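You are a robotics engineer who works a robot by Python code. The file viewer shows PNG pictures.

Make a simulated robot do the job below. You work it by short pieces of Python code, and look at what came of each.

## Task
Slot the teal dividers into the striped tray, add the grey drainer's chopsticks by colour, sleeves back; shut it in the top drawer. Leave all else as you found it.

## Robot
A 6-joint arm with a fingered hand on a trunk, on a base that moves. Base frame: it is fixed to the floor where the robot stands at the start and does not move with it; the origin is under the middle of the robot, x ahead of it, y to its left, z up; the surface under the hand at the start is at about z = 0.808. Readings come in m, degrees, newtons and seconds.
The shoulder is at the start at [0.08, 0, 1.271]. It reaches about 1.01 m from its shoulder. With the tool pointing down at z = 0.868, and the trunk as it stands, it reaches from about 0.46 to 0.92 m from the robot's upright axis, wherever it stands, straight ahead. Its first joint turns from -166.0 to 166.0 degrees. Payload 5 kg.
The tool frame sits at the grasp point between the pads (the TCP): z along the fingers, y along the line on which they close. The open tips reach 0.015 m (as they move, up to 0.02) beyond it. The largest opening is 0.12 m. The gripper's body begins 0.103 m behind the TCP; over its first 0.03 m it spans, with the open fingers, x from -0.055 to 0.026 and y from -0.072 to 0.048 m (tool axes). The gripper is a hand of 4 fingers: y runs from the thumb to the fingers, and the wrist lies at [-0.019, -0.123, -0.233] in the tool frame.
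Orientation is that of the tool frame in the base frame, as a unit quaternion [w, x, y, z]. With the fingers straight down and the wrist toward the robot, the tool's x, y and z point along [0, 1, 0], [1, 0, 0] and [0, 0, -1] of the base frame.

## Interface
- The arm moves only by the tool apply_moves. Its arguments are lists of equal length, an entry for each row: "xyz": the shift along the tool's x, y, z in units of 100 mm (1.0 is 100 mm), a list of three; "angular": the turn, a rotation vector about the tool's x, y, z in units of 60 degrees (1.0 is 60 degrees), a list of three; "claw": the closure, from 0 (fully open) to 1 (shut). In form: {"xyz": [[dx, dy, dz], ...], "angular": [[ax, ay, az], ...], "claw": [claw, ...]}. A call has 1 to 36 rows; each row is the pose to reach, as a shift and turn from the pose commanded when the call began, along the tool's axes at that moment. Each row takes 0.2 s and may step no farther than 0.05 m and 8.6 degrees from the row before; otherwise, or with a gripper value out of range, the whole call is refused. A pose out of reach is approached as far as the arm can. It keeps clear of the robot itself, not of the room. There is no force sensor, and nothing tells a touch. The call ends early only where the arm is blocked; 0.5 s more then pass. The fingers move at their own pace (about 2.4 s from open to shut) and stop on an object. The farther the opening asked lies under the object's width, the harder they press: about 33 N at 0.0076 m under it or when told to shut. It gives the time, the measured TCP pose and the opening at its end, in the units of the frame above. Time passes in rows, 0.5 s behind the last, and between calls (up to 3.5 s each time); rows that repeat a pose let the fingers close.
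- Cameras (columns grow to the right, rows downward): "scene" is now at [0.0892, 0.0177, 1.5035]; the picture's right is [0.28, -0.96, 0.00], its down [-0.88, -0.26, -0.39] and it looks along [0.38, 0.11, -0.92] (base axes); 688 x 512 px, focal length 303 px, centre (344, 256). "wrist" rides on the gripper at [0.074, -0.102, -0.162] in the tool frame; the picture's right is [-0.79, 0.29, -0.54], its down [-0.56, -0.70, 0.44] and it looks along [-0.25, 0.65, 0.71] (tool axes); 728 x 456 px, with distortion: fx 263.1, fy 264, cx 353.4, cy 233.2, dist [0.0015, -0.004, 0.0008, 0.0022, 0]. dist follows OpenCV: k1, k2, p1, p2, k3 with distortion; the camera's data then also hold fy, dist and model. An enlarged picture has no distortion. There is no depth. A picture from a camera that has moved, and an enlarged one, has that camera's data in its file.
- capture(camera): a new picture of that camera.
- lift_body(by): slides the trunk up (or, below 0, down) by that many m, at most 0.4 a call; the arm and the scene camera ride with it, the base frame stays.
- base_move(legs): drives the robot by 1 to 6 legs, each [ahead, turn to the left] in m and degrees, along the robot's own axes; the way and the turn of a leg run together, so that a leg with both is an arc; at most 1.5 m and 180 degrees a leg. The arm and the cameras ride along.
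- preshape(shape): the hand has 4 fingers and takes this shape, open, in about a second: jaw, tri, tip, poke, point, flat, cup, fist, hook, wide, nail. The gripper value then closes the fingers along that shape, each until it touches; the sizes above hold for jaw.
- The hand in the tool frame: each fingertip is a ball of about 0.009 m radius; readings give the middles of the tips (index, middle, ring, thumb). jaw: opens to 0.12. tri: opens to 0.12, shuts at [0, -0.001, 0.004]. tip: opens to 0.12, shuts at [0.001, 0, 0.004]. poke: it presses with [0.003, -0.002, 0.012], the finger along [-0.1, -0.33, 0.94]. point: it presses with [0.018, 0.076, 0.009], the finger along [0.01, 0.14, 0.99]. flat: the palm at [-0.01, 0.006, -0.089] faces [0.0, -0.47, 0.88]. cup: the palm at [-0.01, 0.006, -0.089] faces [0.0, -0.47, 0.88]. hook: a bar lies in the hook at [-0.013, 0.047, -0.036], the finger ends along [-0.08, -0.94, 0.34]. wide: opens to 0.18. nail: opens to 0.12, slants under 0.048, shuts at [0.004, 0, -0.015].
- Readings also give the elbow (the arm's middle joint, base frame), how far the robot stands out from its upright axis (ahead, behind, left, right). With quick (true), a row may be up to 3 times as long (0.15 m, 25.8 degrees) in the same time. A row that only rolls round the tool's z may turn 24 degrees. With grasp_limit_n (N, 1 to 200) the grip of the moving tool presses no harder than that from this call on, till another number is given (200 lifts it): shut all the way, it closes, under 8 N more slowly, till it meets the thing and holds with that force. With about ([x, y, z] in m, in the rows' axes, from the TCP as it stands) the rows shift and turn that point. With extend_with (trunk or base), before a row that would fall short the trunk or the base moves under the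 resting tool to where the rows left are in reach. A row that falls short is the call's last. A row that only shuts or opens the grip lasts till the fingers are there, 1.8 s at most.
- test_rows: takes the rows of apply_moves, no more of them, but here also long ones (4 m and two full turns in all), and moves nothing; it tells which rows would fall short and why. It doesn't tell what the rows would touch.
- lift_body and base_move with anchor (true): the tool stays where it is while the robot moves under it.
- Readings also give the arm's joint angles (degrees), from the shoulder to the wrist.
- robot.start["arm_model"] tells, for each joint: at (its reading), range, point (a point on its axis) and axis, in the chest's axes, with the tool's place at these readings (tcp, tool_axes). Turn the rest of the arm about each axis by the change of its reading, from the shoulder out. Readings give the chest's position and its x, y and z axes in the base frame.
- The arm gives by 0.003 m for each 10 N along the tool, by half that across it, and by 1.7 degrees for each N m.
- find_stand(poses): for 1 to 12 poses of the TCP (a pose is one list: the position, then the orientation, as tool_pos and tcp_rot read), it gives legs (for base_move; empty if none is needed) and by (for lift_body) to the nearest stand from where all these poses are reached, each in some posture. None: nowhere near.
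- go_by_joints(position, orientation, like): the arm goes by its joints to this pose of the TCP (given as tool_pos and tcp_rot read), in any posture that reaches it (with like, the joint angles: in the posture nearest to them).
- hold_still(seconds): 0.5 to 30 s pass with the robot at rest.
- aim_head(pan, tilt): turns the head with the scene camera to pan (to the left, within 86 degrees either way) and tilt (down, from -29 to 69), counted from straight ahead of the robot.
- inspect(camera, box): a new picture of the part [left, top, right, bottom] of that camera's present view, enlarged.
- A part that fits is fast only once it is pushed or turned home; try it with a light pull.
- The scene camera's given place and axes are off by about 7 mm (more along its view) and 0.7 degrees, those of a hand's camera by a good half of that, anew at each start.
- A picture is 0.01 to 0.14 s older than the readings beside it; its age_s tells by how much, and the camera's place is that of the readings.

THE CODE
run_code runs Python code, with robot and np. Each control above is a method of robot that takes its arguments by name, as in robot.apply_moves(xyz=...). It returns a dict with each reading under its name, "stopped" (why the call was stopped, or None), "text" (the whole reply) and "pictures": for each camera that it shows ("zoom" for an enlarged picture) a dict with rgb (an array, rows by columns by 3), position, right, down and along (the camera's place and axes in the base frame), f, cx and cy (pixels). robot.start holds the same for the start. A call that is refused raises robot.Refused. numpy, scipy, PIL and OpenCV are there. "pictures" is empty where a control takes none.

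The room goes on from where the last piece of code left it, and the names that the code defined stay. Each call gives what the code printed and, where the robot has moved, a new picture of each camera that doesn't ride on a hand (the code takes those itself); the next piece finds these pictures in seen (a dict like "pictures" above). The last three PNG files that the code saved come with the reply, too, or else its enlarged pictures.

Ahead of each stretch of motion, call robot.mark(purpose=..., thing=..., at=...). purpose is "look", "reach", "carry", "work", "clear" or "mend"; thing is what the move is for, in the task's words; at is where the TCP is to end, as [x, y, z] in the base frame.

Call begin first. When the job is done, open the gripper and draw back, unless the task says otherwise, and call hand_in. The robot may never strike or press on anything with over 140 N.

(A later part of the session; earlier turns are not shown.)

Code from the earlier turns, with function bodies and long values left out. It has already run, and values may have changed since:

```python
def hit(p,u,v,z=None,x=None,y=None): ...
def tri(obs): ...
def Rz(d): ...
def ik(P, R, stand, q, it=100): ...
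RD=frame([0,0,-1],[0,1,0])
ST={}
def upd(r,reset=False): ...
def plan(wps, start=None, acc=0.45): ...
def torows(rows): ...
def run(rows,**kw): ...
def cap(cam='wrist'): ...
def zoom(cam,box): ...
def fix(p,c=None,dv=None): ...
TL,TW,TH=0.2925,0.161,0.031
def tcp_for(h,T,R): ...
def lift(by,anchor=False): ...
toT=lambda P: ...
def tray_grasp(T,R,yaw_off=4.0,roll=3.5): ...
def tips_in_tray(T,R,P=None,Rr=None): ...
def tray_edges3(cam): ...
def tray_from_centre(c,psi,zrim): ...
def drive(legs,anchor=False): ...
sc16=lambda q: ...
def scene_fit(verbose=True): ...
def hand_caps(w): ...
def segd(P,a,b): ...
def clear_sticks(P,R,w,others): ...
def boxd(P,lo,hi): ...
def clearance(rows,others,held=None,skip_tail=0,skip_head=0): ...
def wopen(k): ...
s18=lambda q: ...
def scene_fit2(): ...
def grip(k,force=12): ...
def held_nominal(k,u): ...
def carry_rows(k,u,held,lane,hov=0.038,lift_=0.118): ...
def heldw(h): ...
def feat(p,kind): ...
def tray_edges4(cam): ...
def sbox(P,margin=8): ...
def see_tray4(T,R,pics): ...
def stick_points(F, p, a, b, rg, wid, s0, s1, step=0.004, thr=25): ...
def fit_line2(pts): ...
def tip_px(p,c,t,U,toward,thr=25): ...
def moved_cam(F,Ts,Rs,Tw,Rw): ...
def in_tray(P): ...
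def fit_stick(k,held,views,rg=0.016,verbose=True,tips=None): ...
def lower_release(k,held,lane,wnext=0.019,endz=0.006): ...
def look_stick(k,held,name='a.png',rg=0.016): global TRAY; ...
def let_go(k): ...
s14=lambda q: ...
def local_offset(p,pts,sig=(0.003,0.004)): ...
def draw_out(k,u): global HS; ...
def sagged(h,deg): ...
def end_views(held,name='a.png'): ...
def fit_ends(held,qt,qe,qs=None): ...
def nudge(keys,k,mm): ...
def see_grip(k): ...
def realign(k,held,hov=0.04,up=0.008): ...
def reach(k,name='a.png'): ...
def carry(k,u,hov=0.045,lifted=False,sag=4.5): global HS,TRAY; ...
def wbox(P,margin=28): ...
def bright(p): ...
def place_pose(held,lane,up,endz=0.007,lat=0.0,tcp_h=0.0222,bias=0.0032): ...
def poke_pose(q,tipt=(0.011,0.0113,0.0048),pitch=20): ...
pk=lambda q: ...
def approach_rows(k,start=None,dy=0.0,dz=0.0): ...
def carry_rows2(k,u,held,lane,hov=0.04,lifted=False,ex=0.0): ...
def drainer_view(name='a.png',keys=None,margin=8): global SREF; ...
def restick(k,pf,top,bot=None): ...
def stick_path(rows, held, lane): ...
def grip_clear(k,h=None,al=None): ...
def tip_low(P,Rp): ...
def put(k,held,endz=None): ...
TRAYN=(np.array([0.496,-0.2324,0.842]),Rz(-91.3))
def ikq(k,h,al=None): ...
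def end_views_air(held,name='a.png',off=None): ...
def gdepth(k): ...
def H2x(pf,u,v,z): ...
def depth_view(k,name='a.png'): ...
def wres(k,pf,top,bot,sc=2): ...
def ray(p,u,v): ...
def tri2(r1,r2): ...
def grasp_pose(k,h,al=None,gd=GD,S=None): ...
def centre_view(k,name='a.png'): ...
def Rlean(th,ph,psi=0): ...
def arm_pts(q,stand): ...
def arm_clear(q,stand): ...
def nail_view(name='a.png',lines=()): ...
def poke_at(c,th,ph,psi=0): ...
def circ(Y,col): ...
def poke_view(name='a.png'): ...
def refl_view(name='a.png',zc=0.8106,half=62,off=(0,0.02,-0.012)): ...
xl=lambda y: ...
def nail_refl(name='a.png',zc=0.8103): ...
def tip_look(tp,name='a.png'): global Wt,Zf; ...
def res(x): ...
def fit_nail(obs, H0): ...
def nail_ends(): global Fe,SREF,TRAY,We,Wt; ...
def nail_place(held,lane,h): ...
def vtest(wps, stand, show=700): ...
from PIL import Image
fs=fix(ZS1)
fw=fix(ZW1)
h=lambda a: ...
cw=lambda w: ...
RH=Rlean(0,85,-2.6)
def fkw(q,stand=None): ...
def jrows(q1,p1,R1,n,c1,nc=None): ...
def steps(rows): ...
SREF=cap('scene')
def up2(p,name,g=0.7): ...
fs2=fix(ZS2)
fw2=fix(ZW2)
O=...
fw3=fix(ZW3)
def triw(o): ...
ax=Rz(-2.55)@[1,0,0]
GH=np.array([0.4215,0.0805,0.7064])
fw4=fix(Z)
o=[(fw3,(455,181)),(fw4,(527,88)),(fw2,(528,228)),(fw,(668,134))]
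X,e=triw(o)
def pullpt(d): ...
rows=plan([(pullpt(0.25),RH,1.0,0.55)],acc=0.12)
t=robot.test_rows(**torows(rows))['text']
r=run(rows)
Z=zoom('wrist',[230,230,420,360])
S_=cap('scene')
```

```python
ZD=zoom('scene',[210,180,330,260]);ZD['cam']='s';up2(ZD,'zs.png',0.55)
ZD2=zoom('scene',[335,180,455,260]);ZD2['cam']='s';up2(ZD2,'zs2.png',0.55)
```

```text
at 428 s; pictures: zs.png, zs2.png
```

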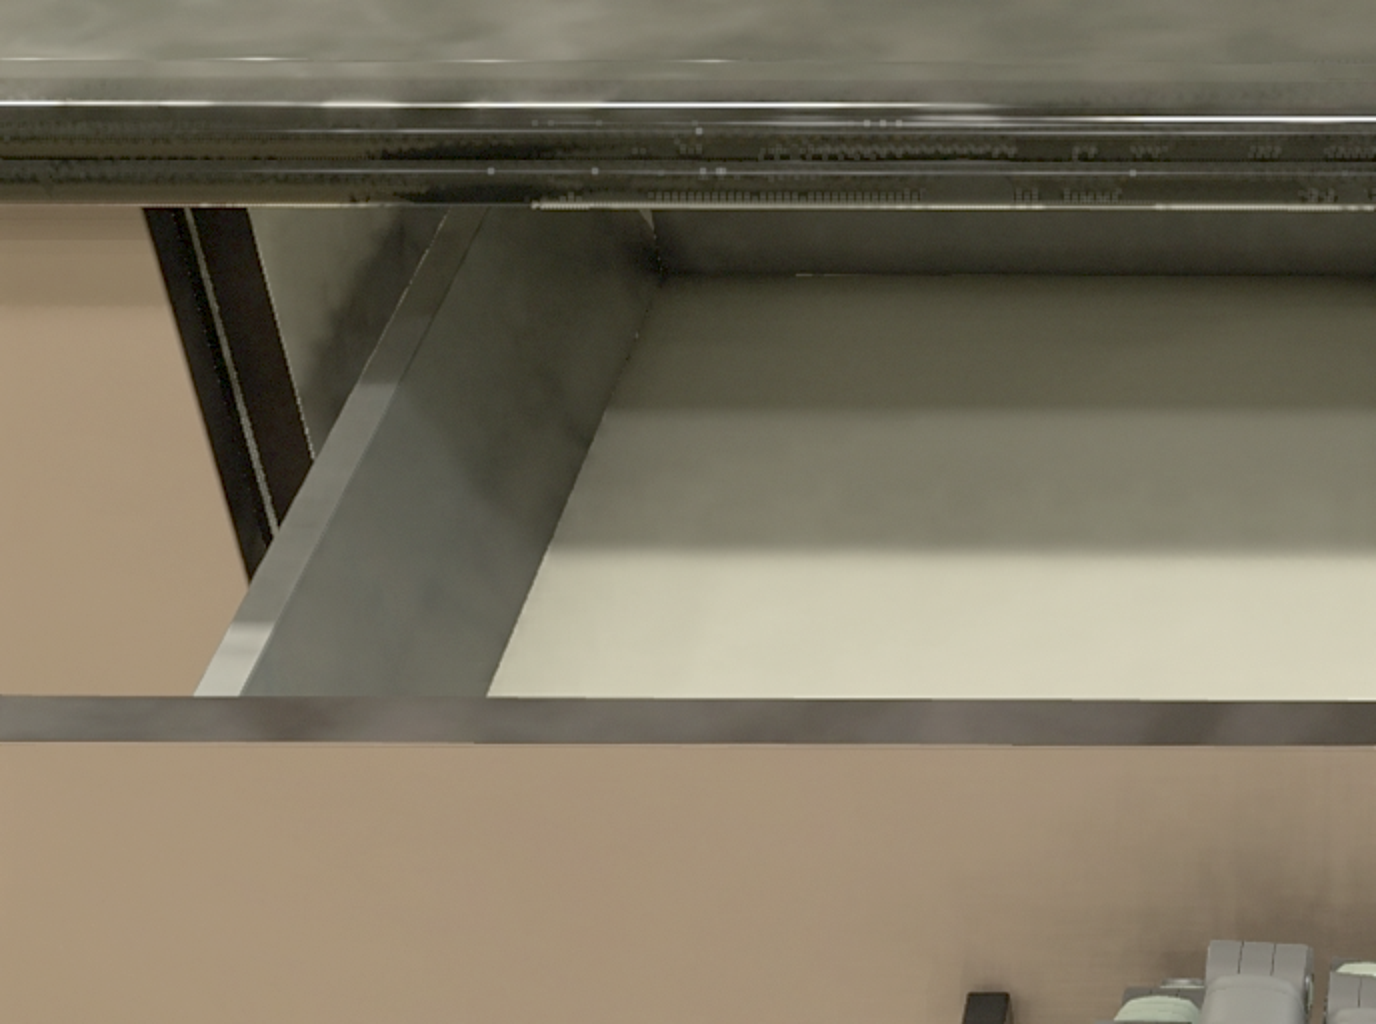

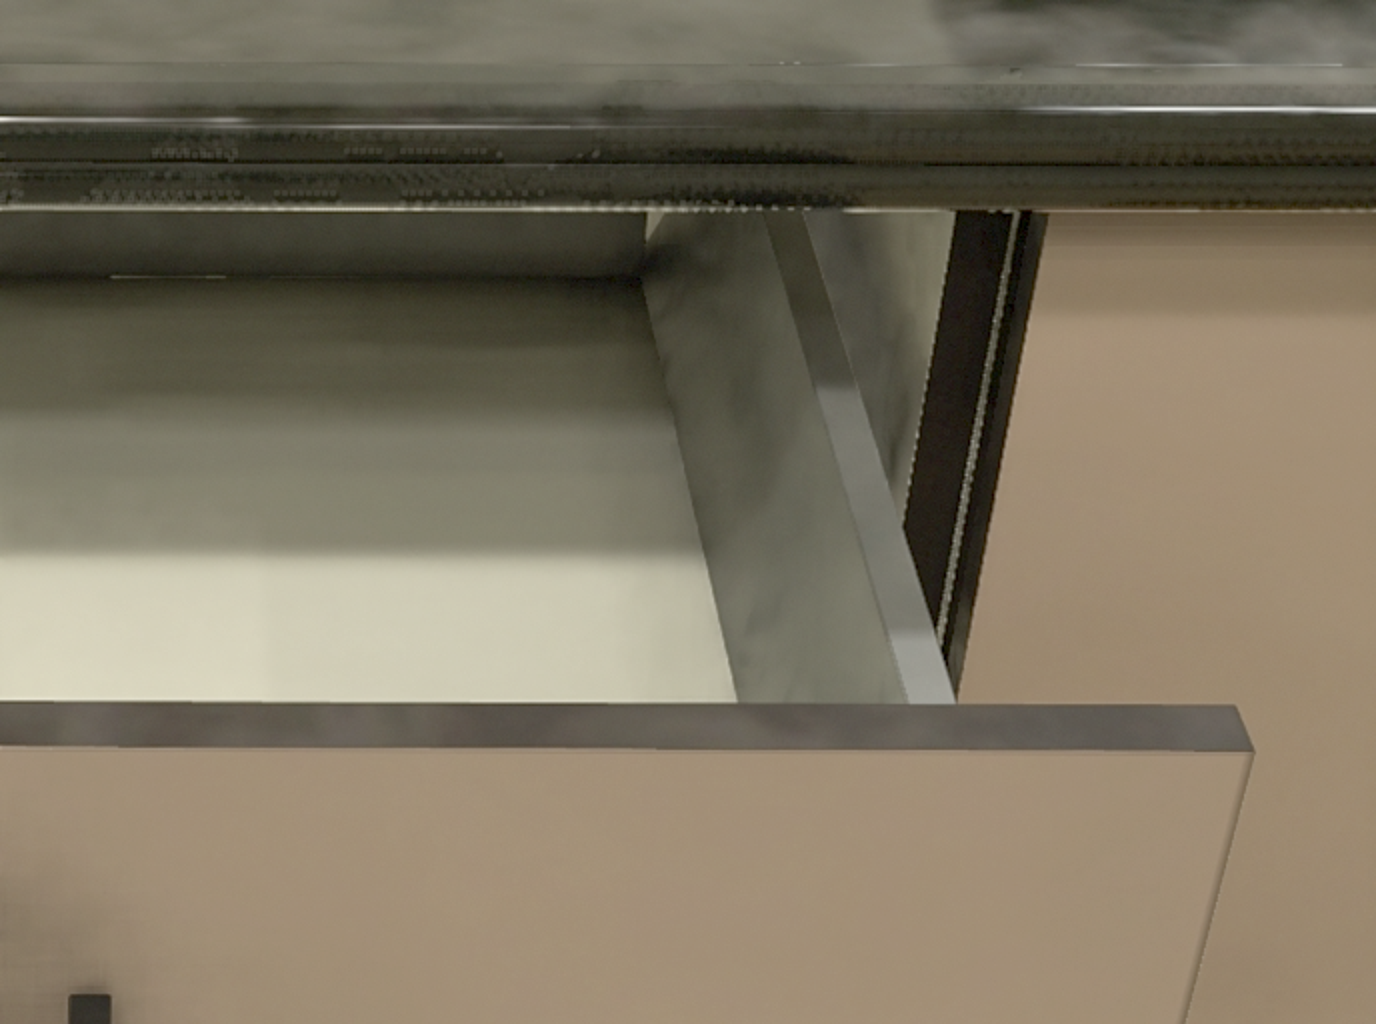

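```python
fd=fix(ZD);fd2=fix(ZD2)
for z in (0.60,0.62,0.64):
    print(z,H2x(fd,664,273,z).round(3),H2x(fd,486,697,z).round(3),H2x(fd2,642,278,z).round(3),H2x(fd2,738,703,z).round(3))
a=hit(fd2,*h((1254,752)),x=0.4445-0.25-0.0155);print('panel top outer',a,'inner',H2x(fd2,1237,705,a[2]))
for z in (0.70,0.72,0.74): print(z,H2x(fd,240,696,z).round(3),H2x(fd2,908,703,z).round(3))
print('counter nose',H2x(fd2,600,210,0.775),H2x(fd2,600,210,0.78),H2x(fd2,600,64,0.808))
```

```text
0.6 [0.729 0.323 0.6  ] [0.462 0.335 0.6  ] [ 0.706 -0.194  0.6  ] [ 0.44  -0.182  0.6  ]
0.62 [0.692 0.314 0.62 ] [0.434 0.326 0.62 ] [ 0.67  -0.187  0.62 ] [ 0.412 -0.175  0.62 ]
0.64 [0.655 0.305 0.64 ] [0.405 0.316 0.64 ] [ 0.633 -0.179  0.64 ] [ 0.384 -0.168  0.64 ]
panel top outer [ 0.179  -0.2293  0.7721] inner [ 0.1965 -0.2306  0.7721]
0.7 [0.323 0.351 0.7  ] [ 0.3  -0.19  0.7 ]
0.72 [0.294 0.339 0.72 ] [ 0.272 -0.181  0.72 ]
0.74 [0.266 0.328 0.74 ] [ 0.244 -0.172  0.74 ]
counter nose [ 0.4267 -0.1224  0.775 ] [ 0.4172 -0.1206  0.78  ] [ 0.4469 -0.1224  0.808 ]
at 428 s; pictures: none, as the robot has not moved
```

```python
robot.mark(purpose='work',thing='top drawer',at=pullpt(0.365).tolist())
print(robot.test_rows(**torows([(pullpt(d),RH,1.0) for d in (0.3,0.34,0.365,0.375,0.39)]))['text'][:300])
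DP=0.25
for d in (0.295,0.332,0.365):
    r=run(plan([(pullpt(d),RH,1.0,0.35)],acc=0.25));lag=(ST['p']-ST['cp'])@ax;print(d,'lag %.4f'%lag,r['fingertips'],r['gripper_width']);DP=d
    if lag>0.003 or r['fingertips'][0][1]-r['fingertips'][3][1]>0.02: break
Z=zoom('wrist',[230,230,420,360]);up2(Z,'zw.png',0.6)
S_=cap('scene');Image.fromarray(S_['rgb']).resize((1376,1024),Image.LANCZOS).save('s.png')
```

```text
would fall short: row 4, 5 (row 4: the arm would meet the robot's body; short by 0.004 m and 0.0 degrees; the last pose is in reach with the trunk moved by -0.1 m; with extend_with the robot looks for a place from which the rows are in reach)
fingertips at the last pose, as now bent (base frame): [[
t 428.9 pos [0.1278, 0.0966, 0.7005] err mm [ 1.   2.  -2.6] rot err [0.38 0.15 0.75] w 0.0 q [-9.8, -5.5, 0.0, 111.5, 27.3, 18.1, -30.8] stopped None
0.295 lag 0.0009 [[0.0058, 0.0046, 0.0043], [-0.014, 0.0042, 0.0029], [-0.0352, 0.007, 0.0004], [-0.0004, -0.0099, 0.0023]] 0.0
t 430.2 pos [0.0929, 0.0983, 0.6993] err mm [ 3.1  1.9 -3.4] rot err [ 0.27 -0.08  0.87] w 0.0 q [-10.9, -10.6, 0.0, 116.3, 29.0, 18.8, -33.0] stopped None
0.332 lag 0.0030 [[0.0058, 0.0046, 0.0043], [-0.014, 0.0042, 0.0029], [-0.0352, 0.007, 0.0004], [-0.0004, -0.0099, 0.0023]] 0.0
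t 431.3 pos [0.0579, 0.0997, 0.6999] err mm [ 1.   1.7 -2.4] rot err [0.39 0.15 0.98] w 0.0001 q [-12.2, -15.3, 0.0, 120.3, 31.0, 20.0, -35.4] stopped None
0.365 lag 0.0010 [[0.0055, 0.0057, 0.0033], [-0.014, 0.0042, 0.0029], [-0.035, 0.0067, 0.0005], [-0.0001, -0.0101, 0.0031]] 0.0001
at 431 s; pictures: scene, zw.png, s.png
```

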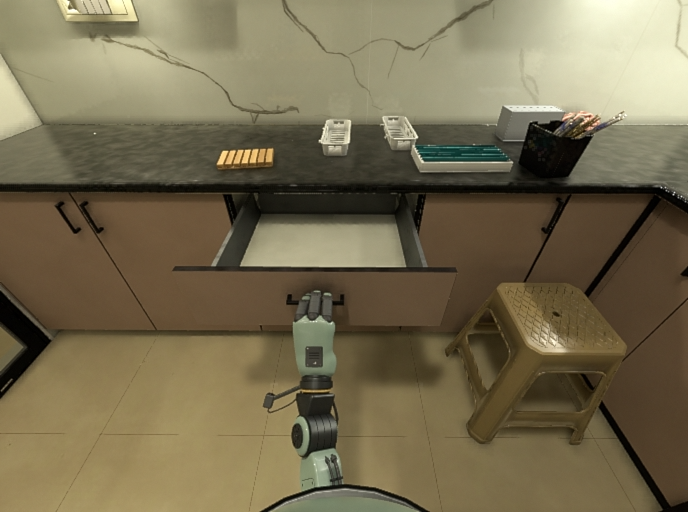

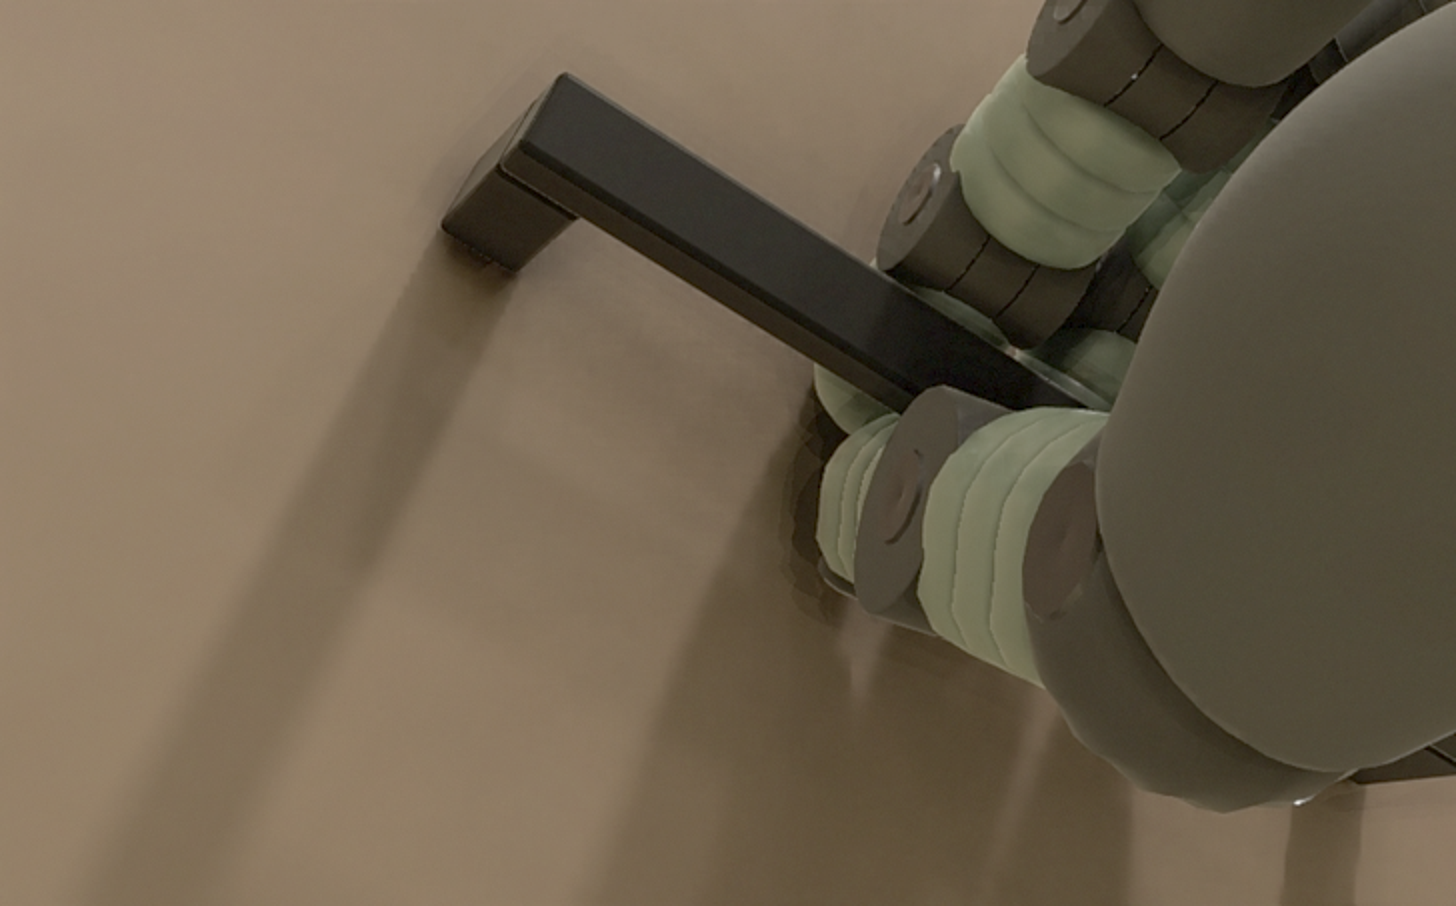

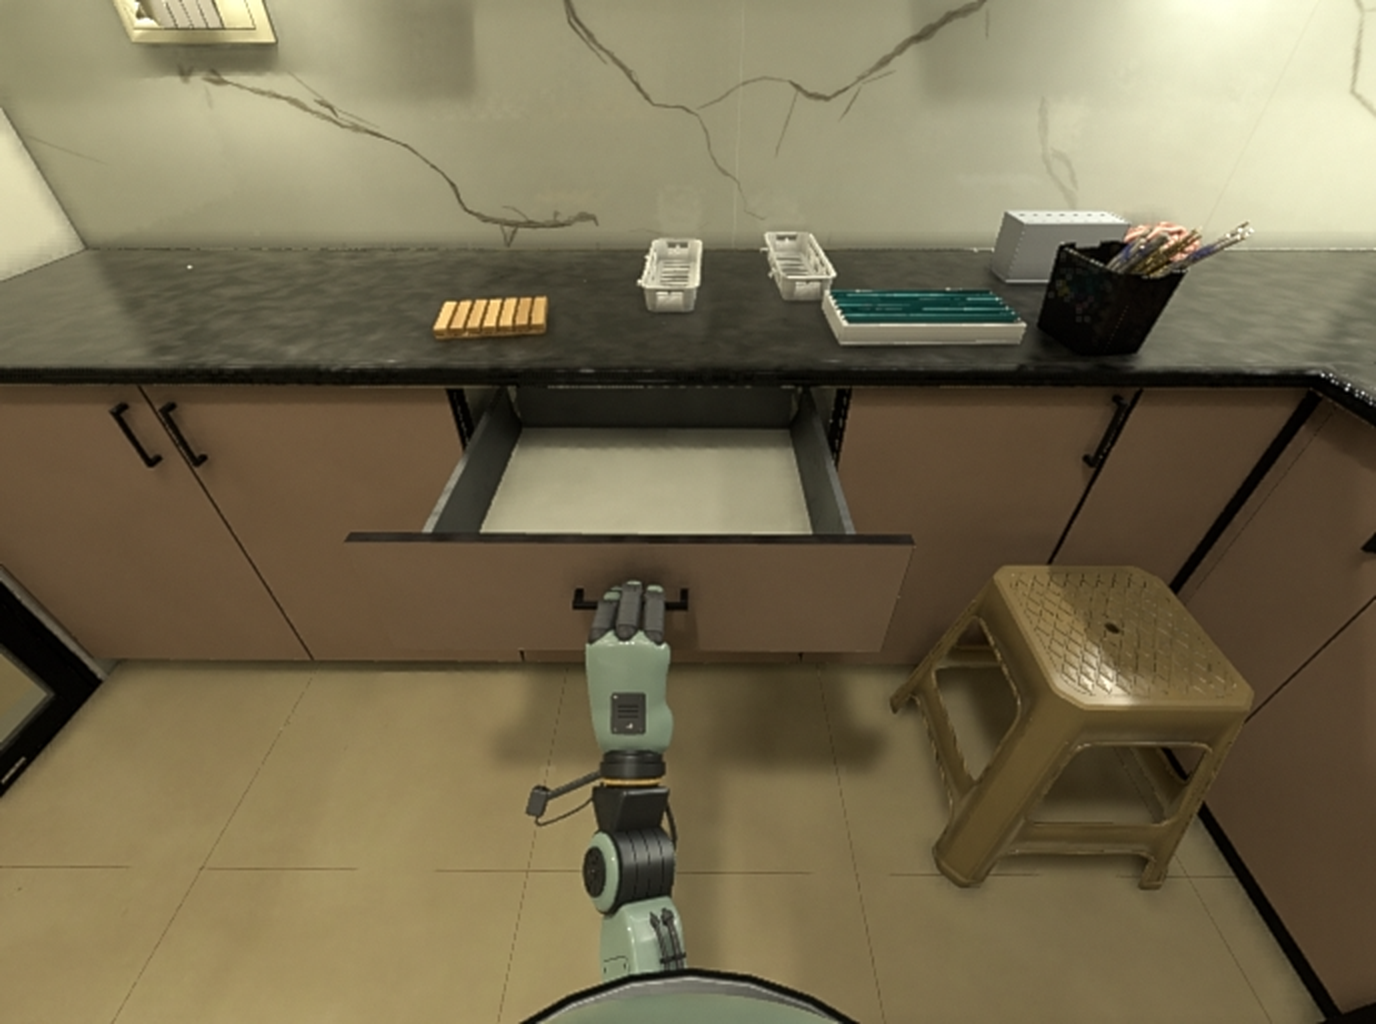

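```python
print(RD)
T_,R_=TRAYN
G,Rg=tray_grasp(T_,R_,yaw_off=2.0);G=G+R_@[0,-0.0008,-0.0025];print(G,Rg.round(2))
HT0=(Rg.T@(T_-G),Rg.T@R_)
RM=Rz(-2.55)   # room axes
OD=np.array([0.4445,0.075,0])  # closed front, middle
def room(x,y,z): return OD+RM@[x,y,0]+[0,0,z]
cT=room(-0.186,0,0)
Pp,Rp=tcp_for(HT0,*tray_from_centre(cT,-2.55,0.62+TH));print(Pp,Rp.round(2))
def panel_clear(q,st):
    A_=(arm_pts(q,st)-OD)@RM
    return boxd(A_,[-0.39,-0.32,0.59],[-0.347,0.32,0.772]).min()
for S in [(-0.21,-0.03,-10),(-0.24,-0.03,-10),(-0.22,-0.02,-15),(-0.19,-0.02,-12)]:
  for zc in (1.25,1.295,1.33):
    st=S+(zc,)
    q1,e1=ik(G,Rg,st,np.array([20,45,0,60,10,-70,-10.]));q2,e2=ik(Pp,Rp,st,np.array([-5,10,0,90,-25,-70,-80.]));q3,e3=ik(Pp+[0,0,0.22],Rp,st,q2)
    print(st,'%.4f %.4f %.4f'%(e1,e2,e3),q1.round(0),q3.round(0),q2.round(0),'panel %.3f'%panel_clear(q2,st))
```

```text
[[-1.  0.  0.]
 [ 0.  1.  0.]
 [ 0.  0. -1.]]
[ 0.5583 -0.3731  0.8364] [[-0.01  1.    0.06]
 [ 1.    0.01  0.  ]
 [ 0.    0.06 -1.  ]]
[0.2511 0.0686 0.6454] [[-1.    0.01  0.  ]
 [ 0.01  1.    0.06]
 [ 0.    0.06 -1.  ]]
(-0.21, -0.03, -10, 1.25) 0.0000 0.0000 0.0780 [ 22.  46.   0.  62.  22. -73. -33.] [  -6.   15.    0.  123.   53. -115.  -56.] [  -6.    3.    0.   98.   41. -100.  -85.] panel 0.082
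(-0.21, -0.03, -10, 1.295) 0.0000 0.0000 0.0418 [ 22.  45.   0.  57.  23. -67. -35.] [  -6.   11.    0.  119.   49. -115.  -63.] [ -6.   3.   0.  90.  41. -94. -90.] panel 0.109
(-0.21, -0.03, -10, 1.33) 0.0000 0.0000 0.0132 [ 22.  44.   0.  51.  24. -62. -38.] [  -6.    8.    0.  116.   47. -115.  -68.] [ -6.   4.   0.  84.  40. -90. -94.] panel 0.126
(-0.24, -0.03, -10, 1.25) 0.0000 0.0000 0.0674 [ 21.  51.   0.  52.  22. -68. -33.] [  -6.   19.    0.  117.   52. -115.  -58.] [ -7.   7.   0.  93.  41. -99. -86.] panel 0.086
(-0.24, -0.03, -10, 1.295) 0.0000 0.0000 0.0329 [ 21.  50.   0.  46.  23. -62. -36.] [  -7.   15.    0.  114.   48. -115.  -65.] [ -7.   7.   0.  85.  41. -93. -91.] panel 0.112
(-0.24, -0.03, -10, 1.33) 0.0000 0.0000 0.0054 [ 21.  51.   0.  38.  24. -56. -39.] [  -7.   12.    0.  110.   46. -115.  -69.] [ -7.   8.   0.  78.  40. -89. -95.] panel 0.129
(-0.22, -0.02, -15, 1.25) 0.0000 0.0000 0.0759 [ 17.  48.   0.  58.  22. -71. -33.] [ -11.   17.    0.  121.   53. -115.  -57.] [ -11.    5.    0.   96.   41. -100.  -86.] panel 0.083
(-0.22, -0.02, -15, 1.295) 0.0000 0.0000 0.0404 [ 17.  47.   0.  52.  23. -65. -36.] [ -11.   12.    0.  117.   49. -115.  -64.] [-11.   5.   0.  88.  41. -94. -91.] panel 0.110
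(-0.22, -0.02, -15, 1.33) 0.0000 0.0000 0.0122 [ 17.  47.   0.  46.  24. -60. -39.] [ -11.   10.    0.  114.   47. -115.  -69.] [-11.   5.   0.  82.  40. -90. -95.] panel 0.127
(-0.19, -0.02, -12, 1.25) 0.0000 0.0000 0.0889 [ 22.  44.   0.  66.  22. -76. -33.] [  -7.   13.    0.  126.   55. -115.  -55.] [  -7.    0.    0.  101.   41. -101.  -86.] panel 0.081
(-0.19, -0.02, -12, 1.295) 0.0000 0.0000 0.0517 [ 22.  42.   0.  61.  23. -70. -36.] [  -7.    9.    0.  122.   50. -115.  -63.] [ -7.   0.   0.  93.  41. -95. -91.] panel 0.108
(-0.19, -0.02, -12, 1.33) 0.0000 0.0000 0.0222 [ 22.  42.   0.  56.  24. -65. -38.] [  -7.    6.    0.  119.   47. -115.  -68.] [ -7.   1.   0.  87.  40. -91. -95.] panel 0.125
at 431 s; pictures: none, as the robot has not moved
```

```python
for yy in (0.0,0.06):
  Pp,Rp=tcp_for(HT0,*tray_from_centre(room(-0.186,yy,0),-2.55,0.62+TH))
  for S in [(-0.24,-0.04,-8),(-0.26,-0.05,-8),(-0.27,-0.07,-5)]:
    for zc in (1.30,1.33,1.35):
        st=S+(zc,)
        q1,e1=ik(G,Rg,st,np.array([20,45,0,60,10,-70,-10.]));q2,e2=ik(Pp,Rp,st,np.array([-5,10,0,90,-25,-70,-80.]));q3,e3=ik([Pp[0],Pp[1],0.848],Rp,st,q2)
        print(yy,st,'%.4f %.4f %.4f'%(e1,e2,e3),q1.round(0),q3.round(0),q2.round(0))
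print(robot.start['text'][:1500] if 'text' in robot.start else robot.start.keys())
f0=fix(SREF)
for uv in [(935,850),(960,885),(893,712),(1150,888)]: print(H2x(f0,*uv,0).round(3))
```

```text
0.0 (-0.24, -0.04, -8, 1.3) 0.0000 0.0000 0.0114 [ 22.  49.   0.  47.  22. -62. -36.] [  -6.   13.    0.  112.   47. -115.  -67.] [ -6.   7.   0.  84.  41. -92. -90.]
0.0 (-0.24, -0.04, -8, 1.33) 0.0000 0.0000 0.0000 [ 22.  50.   0.  41.  24. -57. -38.] [  -6.   11.    0.  109.   45. -113.  -71.] [ -6.   8.   0.  78.  41. -88. -94.]
0.0 (-0.24, -0.04, -8, 1.35) 0.0000 0.0000 0.0000 [ 22.  51.   0.  36.  25. -53. -40.] [  -6.   10.    0.  106.   44. -111.  -73.] [ -6.   8.   0.  74.  41. -85. -96.]
0.0 (-0.26, -0.05, -8, 1.3) 0.0000 0.0000 0.0002 [ 21.  53.   0.  40.  22. -58. -36.] [  -7.   15.    0.  108.   46. -115.  -67.] [ -7.  10.   0.  80.  41. -91. -90.]
0.0 (-0.26, -0.05, -8, 1.33) 0.0000 0.0000 0.0000 [ 21.  54.   0.  33.  24. -52. -39.] [  -7.   14.    0.  105.   44. -112.  -71.] [ -7.  11.   0.  74.  41. -87. -93.]
0.0 (-0.26, -0.05, -8, 1.35) 0.0000 0.0000 0.0000 [ 21.  56.   0.  25.  26. -47. -42.] [  -7.   13.    0.  103.   44. -109.  -73.] [ -7.  12.   0.  70.  41. -84. -96.]
0.0 (-0.27, -0.07, -5, 1.3) 0.0000 0.0000 0.0000 [ 22.  53.   0.  40.  21. -57. -34.] [  -6.   17.    0.  106.   45. -113.  -66.] [ -6.  12.   0.  78.  40. -89. -89.]
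0.0 (-0.27, -0.07, -5, 1.33) 0.0000 0.0000 0.0000 [ 22.  54.   0.  32.  23. -51. -37.] [  -6.   15.    0.  103.   44. -110.  -70.] [ -6.  12.   0.  72.  41. -85. -92.]
0.0 (-0.27, -0.07, -5, 1.35) 0.0000 0.0000 0.0000 [ 22.  57.   0.  23.  25. -46. -40.] [  -6.   14.    0.  101.   43. -108.  -72.] [ -6.  13.   0.  68.  41. -82. -95.]
0.06 (-0.24, -0.04, -8, 1.3) 0.0000 0.0000 0.0000 [ 22.  49.   0.  47.  22. -62. -36.] [ -14.   13.    0.  111.   44. -112.  -62.] [-14.   8.   0.  83.  40. -87. -85.]
0.06 (-0.24, -0.04, -8, 1.33) 0.0000 0.0000 0.0000 [ 22.  50.   0.  41.  24. -57. -38.] [ -14.   12.    0.  108.   43. -108.  -66.] [-14.   9.   0.  77.  41. -83. -88.]
0.06 (-0.24, -0.04, -8, 1.35) 0.0000 0.0000 0.0000 [ 22.  51.   0.  36.  25. -53. -40.] [ -14.   11.    0.  106.   42. -106.  -68.] [-14.   9.   0.  73.  41. -80. -90.]
0.06 (-0.26, -0.05, -8, 1.3) 0.0000 0.0000 0.0000 [ 21.  53.   0.  40.  22. -58. -36.] [ -15.   16.    0.  107.   43. -110.  -62.] [-15.  11.   0.  79.  40. -86. -84.]
0.06 (-0.26, -0.05, -8, 1.33) 0.0000 0.0000 0.0000 [ 21.  54.   0.  33.  24. -52. -39.] [ -15.   14.    0.  104.   42. -107.  -66.] [-15.  12.   0.  73.  41. -81. -88.]
0.06 (-0.26, -0.05, -8, 1.35) 0.0000 0.0000 0.0000 [ 21.  56.   0.  25.  26. -47. -42.] [ -15.   13.    0.  102.   42. -105.  -68.] [-15.  12.   0.  69.  41. -79. -90.]
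0.06 (-0.27, -0.07, -5, 1.3) 0.0000 0.0000 0.0000 [ 22.  53.   0.  40.  21. -57. -34.] [ -13.   18.    0.  105.   43. -109.  -62.] [-13.  13.   0.  77.  40. -84. -83.]
0.06 (-0.27, -0.07, -5, 1.33) 0.0000 0.0000 0.0000 [ 22.  54.   0.  32.  23. -51. -37.] [ -13.   16.    0.  102.   42. -105.  -65.] [-13.  14.   0.  71.  41. -80. -87.]
0.06 (-0.27, -0.07, -5, 1.35) 0.0000 0.0000 0.0000 [ 22.  57.   0.  23.  25. -46. -40.] [ -13.   15.    0.  100.   41. -103.  -67.] [-13.  14.   0.  66.  41. -77. -89.]
time: 0.0
tool_pos: [0.4782, 0.243, 0.8582]
tcp_rot: [0.0, 0.707, 0.707, 0.0]
gripper_width: 0.1196
shape: jaw
fingertips: [[0.0085, 0.0673, 0.0039], [-0.0148, 0.0694, 0.0051], [-0.0358, 0.0692, 0.0], [0.0002, -0.0692, 0.0019]]
joint angles: [-39.2, 7.5, 0.0, 128.8, -23.1, -104.8, 26.9]
elbow: [0.1503, 0.0617, 0.8713]
trunk travel left (down, up): [-0.55, 0.29]
robot x, y, heading: [-0.0018, 0.0011, -0.2]
stands out: [0.569, 0.296, 0.338, 0.338]
chest position: [0.0011, -0.0006, 1.2705]
chest axes: [[1.0, 0.0, 0.0], [0.0, 1.0, -0.0001], [0.0, 0.0001, 1.0]]
head pan, tilt: [16.6, 66.8]
[ 0.047 -0.44   0.   ]
[-0.014 -0.465  0.   ]
[ 0.341 -0.448  0.   ]
[-0.031 -0.806  0.   ]
at 431 s; pictures: none, as the robot has not moved
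```

```python
P0=ST['cp'].copy()
q00,_=ik(P0,RH,ST['stand'],ST['q']);print(q00.round(1))
def back_for(dz,q2lim):
    for b in np.arange(0.06,-0.001,-0.001):
        q,e=ik(P0-b*ax+[0,0,dz],RH,ST['stand'],q00)
        if q[1]>=q2lim and e<1e-3: return b,q
for dz in (0,0.02,0.04,0.06,0.08,0.1): b,q=back_for(dz,q00[1]-0.5);print(dz,round(b,3),q.round(0))
```

```text
[-12.8 -15.6   0.  120.7  33.2  20.8 -38.5]
0 0.003 [-13. -16.   0. 121.  33.  21. -39.]
0.02 0.007 [-13. -16.   0. 124.  39.  18. -45.]
0.04 0.012 [-13. -16.   0. 128.  48.  16. -54.]
0.06 0.018 [-14. -16.   0. 131.  59.  14. -65.]
0.08 0.026 [-14. -16.   0. 135.  73.  13. -80.]
0.1 0.035 [-15. -16.   0. 139.  89.  13. -97.]
at 431 s; pictures: none, as the robot has not moved
```

```python
PE=P0-0.016*ax+[0,0,0.05]
rows=[(P0,RH,cw(0.035))]
n=9
for i in range(1,n+1):
    s=i/n;rows.append((P0-(0.004*min(1,i/2)+0.012*s**1.6)*ax+[0,0,0.05*s**1.5],RH,cw(0.035+0.115*min(1,i/6))))
t=robot.test_rows(**torows(rows))['text'];print(t[:250])
if t.startswith('every'):
    robot.mark(purpose='clear',thing='top drawer handle',at=PE.tolist())
    r=run(rows);tips=ST['p']+np.array(r['fingertips'])@ST['R'].T;print(tips.round(4))
    WB=cap('wrist');Image.fromarray(WB['rgb']).resize((1456,912),Image.LANCZOS).save('w.png')
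```

```text
every row is in reach
fingertips at the last pose, as now bent (base frame): [[0.046, 0.106, 0.754], [0.044, 0.086, 0.753], [0.041, 0.065, 0.756], [0.043, 0.1, 0.739]]
t 435.0 pos [0.0409, 0.0981, 0.7496] err mm [ 0.  -0.6 -2.7] rot err [0.36 0.16 0.17] w 0.113 q [-13.5, -16.1, 0.0, 129.3, 52.2, 15.0, -58.3] stopped None
[[0.0518 0.1055 0.8159]
 [0.0501 0.0836 0.8164]
 [0.0453 0.0618 0.8173]
 [0.0367 0.0986 0.6806]]
at 435 s; pictures: scene, w.png
```

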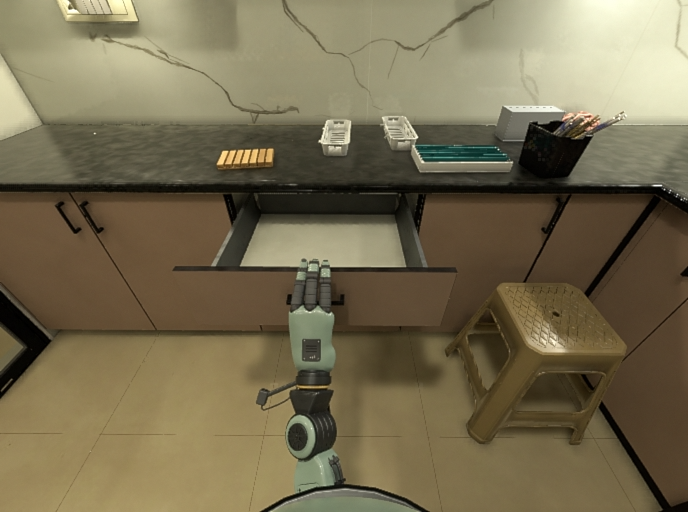

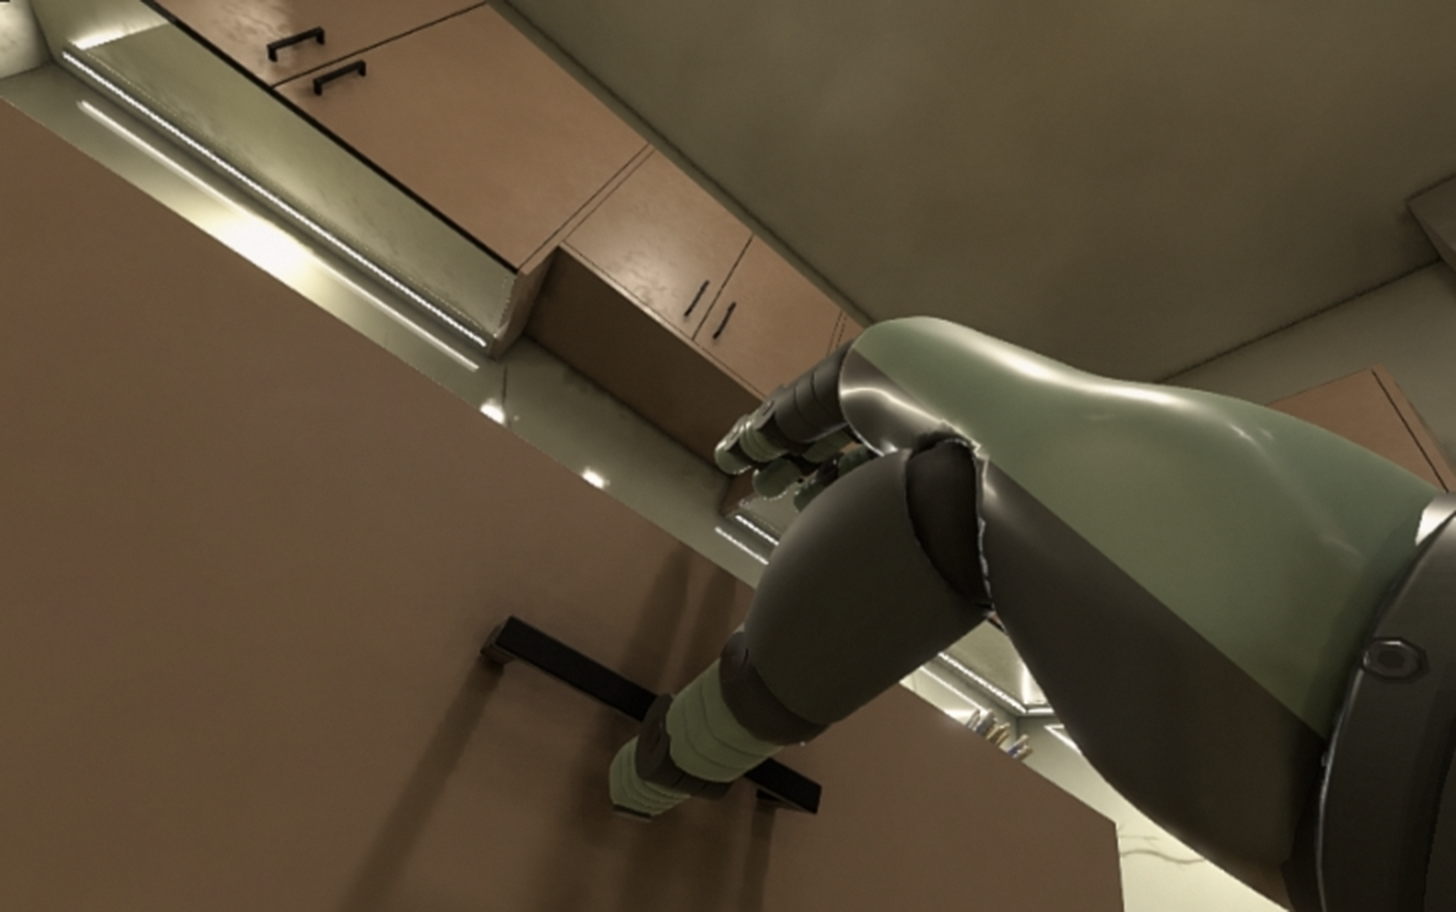

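```python
r=robot.capture(camera='wrist');print({k:v for k,v in r.items() if k not in('text','pictures')})
Z5=zoom('wrist',[220,290,430,430]);up2(Z5,'zw.png',0.6)
```

```text
{'stopped': None, 'taken': ''}
at 435 s; pictures: zw.png
```

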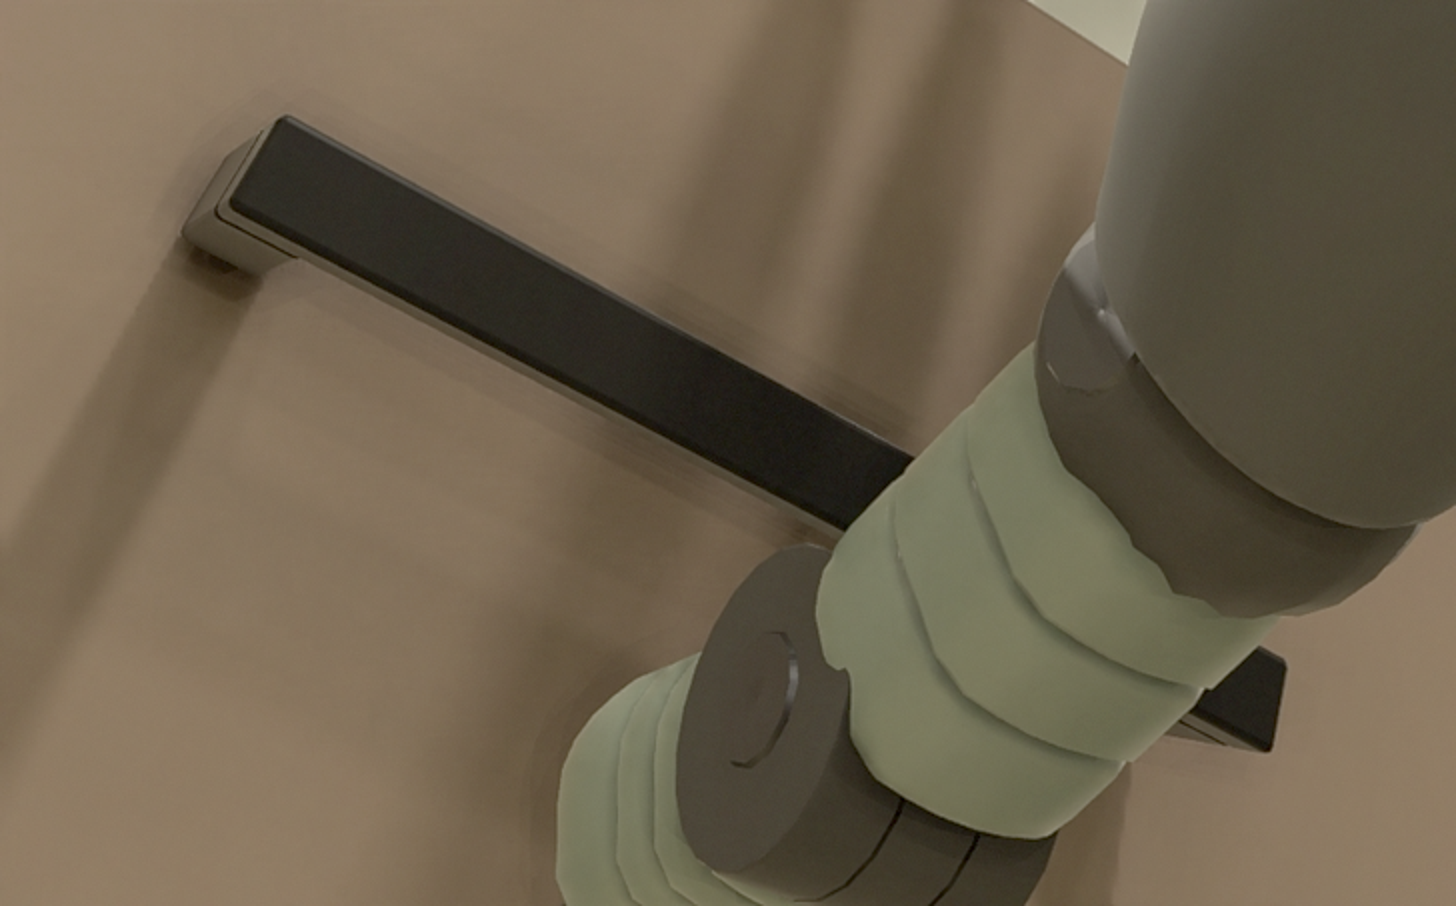

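```python
fw5=fix(Z5);fw6=fix(Z)
for k,a,b in (('ftl',(287,114),(566,71)),('fbl',(228,205),(519,141)),('base bl',(183,238),(442,228))):
    print(k,triw([(fw5,a),(fw6,b)]))
# from the known length
for x0 in (0.05,0.055,0.06):
    A_=hit(fw5,*h((287,114)),x=x0+0.003);B_=hit(fw5,*h((1288,660)),x=x0-0.003);print(x0,A_.round(4),B_.round(4),np.linalg.norm(A_-B_).round(4))
print('thumb',robot.test_rows(**torows([(ST['cp'],ST['cR'],ST['claw'])]))['text'])
```

```text
ftl (array([0.0459, 0.158 , 0.7031]), array([0.0001, 0.0001]))
fbl (array([0.0448, 0.1586, 0.6936]), array([0.0001, 0.0001]))
base bl (array([0.0707, 0.1569, 0.6936]), array([0.0001, 0.0001]))
0.05 [0.053  0.1571 0.7048] [0.047  0.0236 0.7045] 0.1336
0.055 [0.058  0.1564 0.706 ] [0.052  0.019  0.7057] 0.1375
0.06 [0.063  0.1556 0.7072] [0.057  0.0144 0.707 ] 0.1414
thumb every row is in reach
fingertips at the last pose, as now bent (base frame): [[0.046, 0.107, 0.829], [0.044, 0.084, 0.832], [0.039, 0.063, 0.833], [0.028, 0.102, 0.666]]
at 435 s; pictures: scene
```

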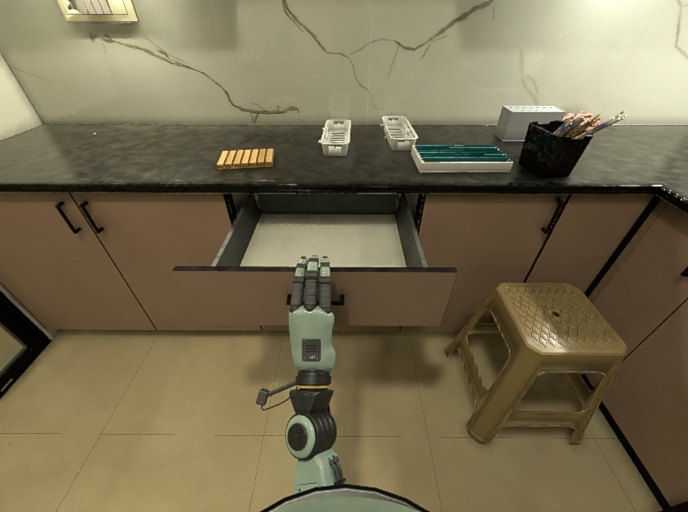

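```python
robot.mark(purpose='reach',thing='striped tray',at=G.tolist())
r=lift(0.368);print(ST['stand'],r['stopped'])
SREF=cap('scene');SREF['cam']='s';Image.fromarray(SREF['rgb']).resize((1376,1024),Image.LANCZOS).save('s.png')
```

```text
t 440.3 pos [0.0403, 0.0998, 1.1176] err mm [-0.6  1.1 -2.7] rot err [0.48 0.26 0.29] w 0.1488 q [-13.5, -16.0, 0.0, 129.5, 53.3, 14.9, -59.3] stopped None
(-0.529, 0.0436, -2.143362830941707, 1.3162) None
at 440 s; pictures: scene, s.png
```

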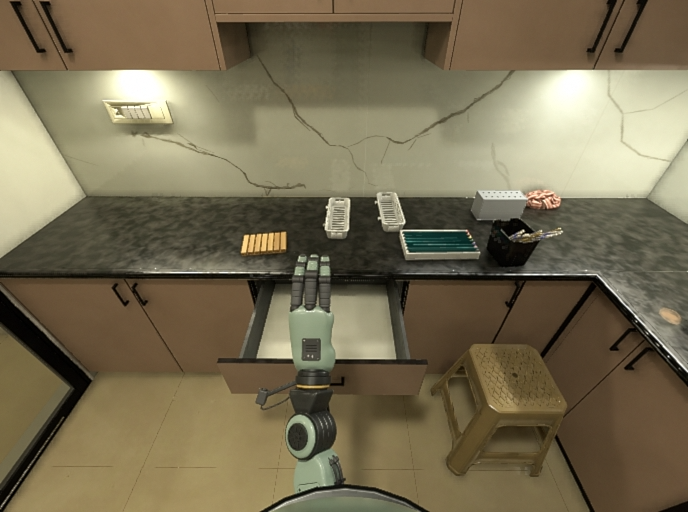

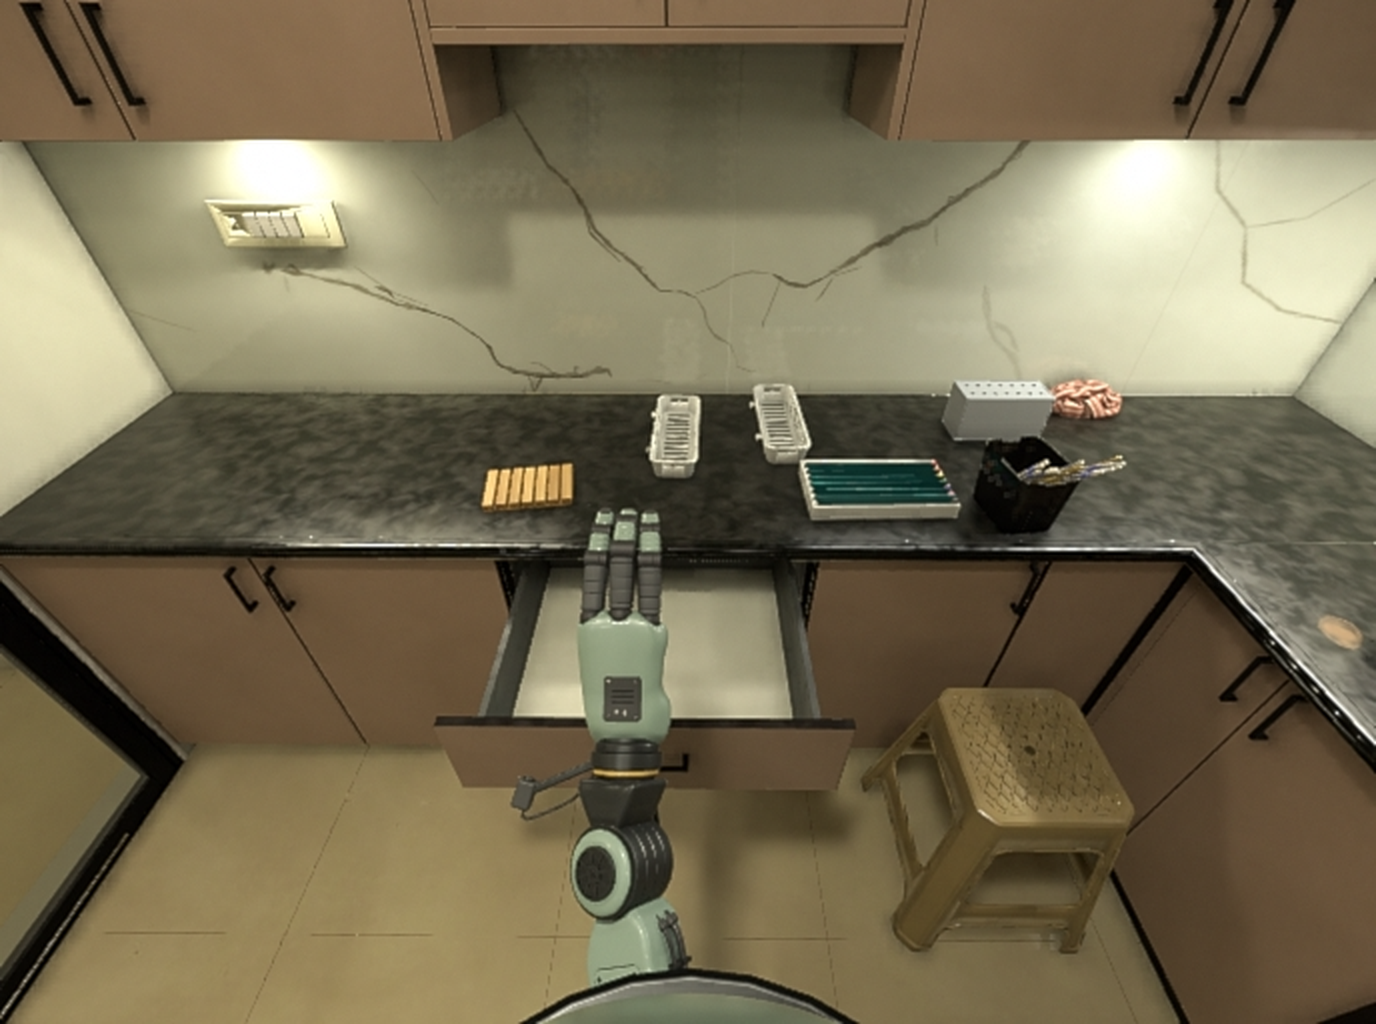

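```python
SB=(-0.24,-0.025,-24.3,1.3162)
Pp,Rp=tcp_for(HT0,*tray_from_centre(room(-0.186,0.05,0),-2.55,0.62+TH))
qh,e=ik(G+[0,0,0.05],Rg,SB,np.array([5,45,0,60,20,-70,-30.]));print(qh.round(),e)
print(ik(G,Rg,SB,qh),ik([Pp[0],Pp[1],0.85],Rp,SB,np.array([-25,10,0,100,45,-100,-70.])))
q0=ST['q'].copy()
def jpath(q0,q1,n,stand,lead=None):
    out=[]
    for i in range(1,n+1):
        t=i/n;s=np.full(7,0.5*(3*t*t-2*t**3)+0.5*(t-np.sin(2*np.pi*t)/(2*np.pi)*0.6))
        if lead is not None:
            for j,k in lead.items(): tt=min(1,t*k);s[j]=3*tt*tt-2*tt**3
        out.append(fkw(q0+(q1-q0)*s,stand))
    return out
pth=jpath(q0,qh,18,SB);print(np.array([p for p,_ in pth]).round(3))
mid=tcp_for(HT0,*tray_from_centre([0.42,-0.12],-47,0.865))
vtest(pth+[(G,Rg),(G+[0,0,0.03],Rg),mid,(np.r_[Pp[:2],0.85],Rp),(Pp,Rp)],SB)
```

```text
[  5.  50.   0.  51.  21. -66. -33.] 5.568498218202088e-07
(array([  5.4214,  49.9852,   0.    ,  42.699 ,  22.7118, -58.4143, -36.4371]), 2.401970993504191e-06) (array([ -29.4412,   13.2566,    0.    ,  108.5304,   43.5343, -110.2375,  -64.3518]), 1.990489950440359e-07)
[[ 0.319 -0.189  1.11 ]
 [ 0.336 -0.188  1.1  ]
 [ 0.358 -0.188  1.086]
 [ 0.386 -0.19   1.068]
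 [ 0.42  -0.193  1.046]
 [ 0.455 -0.199  1.021]
 [ 0.491 -0.209  0.994]
 [ 0.524 -0.223  0.967]
 [ 0.551 -0.24   0.941]
 [ 0.571 -0.26   0.919]
 [ 0.583 -0.282  0.902]
 [ 0.588 -0.303  0.891]
 [ 0.587 -0.322  0.884]
 [ 0.581 -0.339  0.881]
 [ 0.574 -0.352  0.882]
 [ 0.568 -0.362  0.883]
 [ 0.562 -0.369  0.885]
 [ 0.558 -0.373  0.886]]
every row is in reach
fingertips at the last pose, as now bent (base frame): [[-0.166, 0.439, 0.655], [-0.145, 0.448, 0.654], [-0.126, 0.457, 0.659], [-0.097, 0.287, 0.645]]
at 440 s; pictures: scene
```

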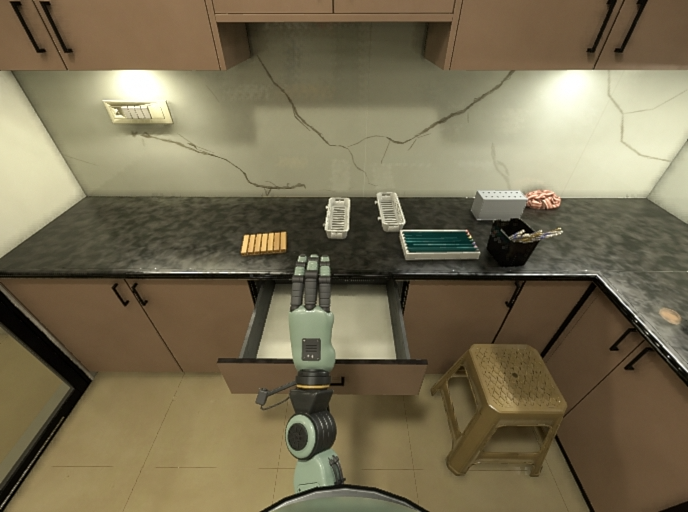

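```python
robot.mark(purpose='reach',thing='striped tray',at=G.tolist())
r=drive([[0.2988,-22.1]]);print(r['stopped'],r['stands out'])
r=robot.aim_head(pan=22,tilt=55);upd(r)
SREF=cap('scene');SREF['cam']='s';Image.fromarray(SREF['rgb']).resize((1376,1024),Image.LANCZOS).save('s.png')
```

```text
t 442.6 pos [0.3089, -0.1852, 1.1171] err mm [ 2.1 -0.7 -3.2] rot err [ 0.37 -0.1   0.27] w 0.1488 q [-13.5, -15.9, 0.0, 129.6, 53.7, 14.8, -59.8] stopped None
stand [ -0.2422  -0.0219 -24.1609   1.3177] [-0.2409, -0.0259, -24.4]
None [0.583, 0.296, 0.338, 0.338]
at 444 s; pictures: scene, s.png
```

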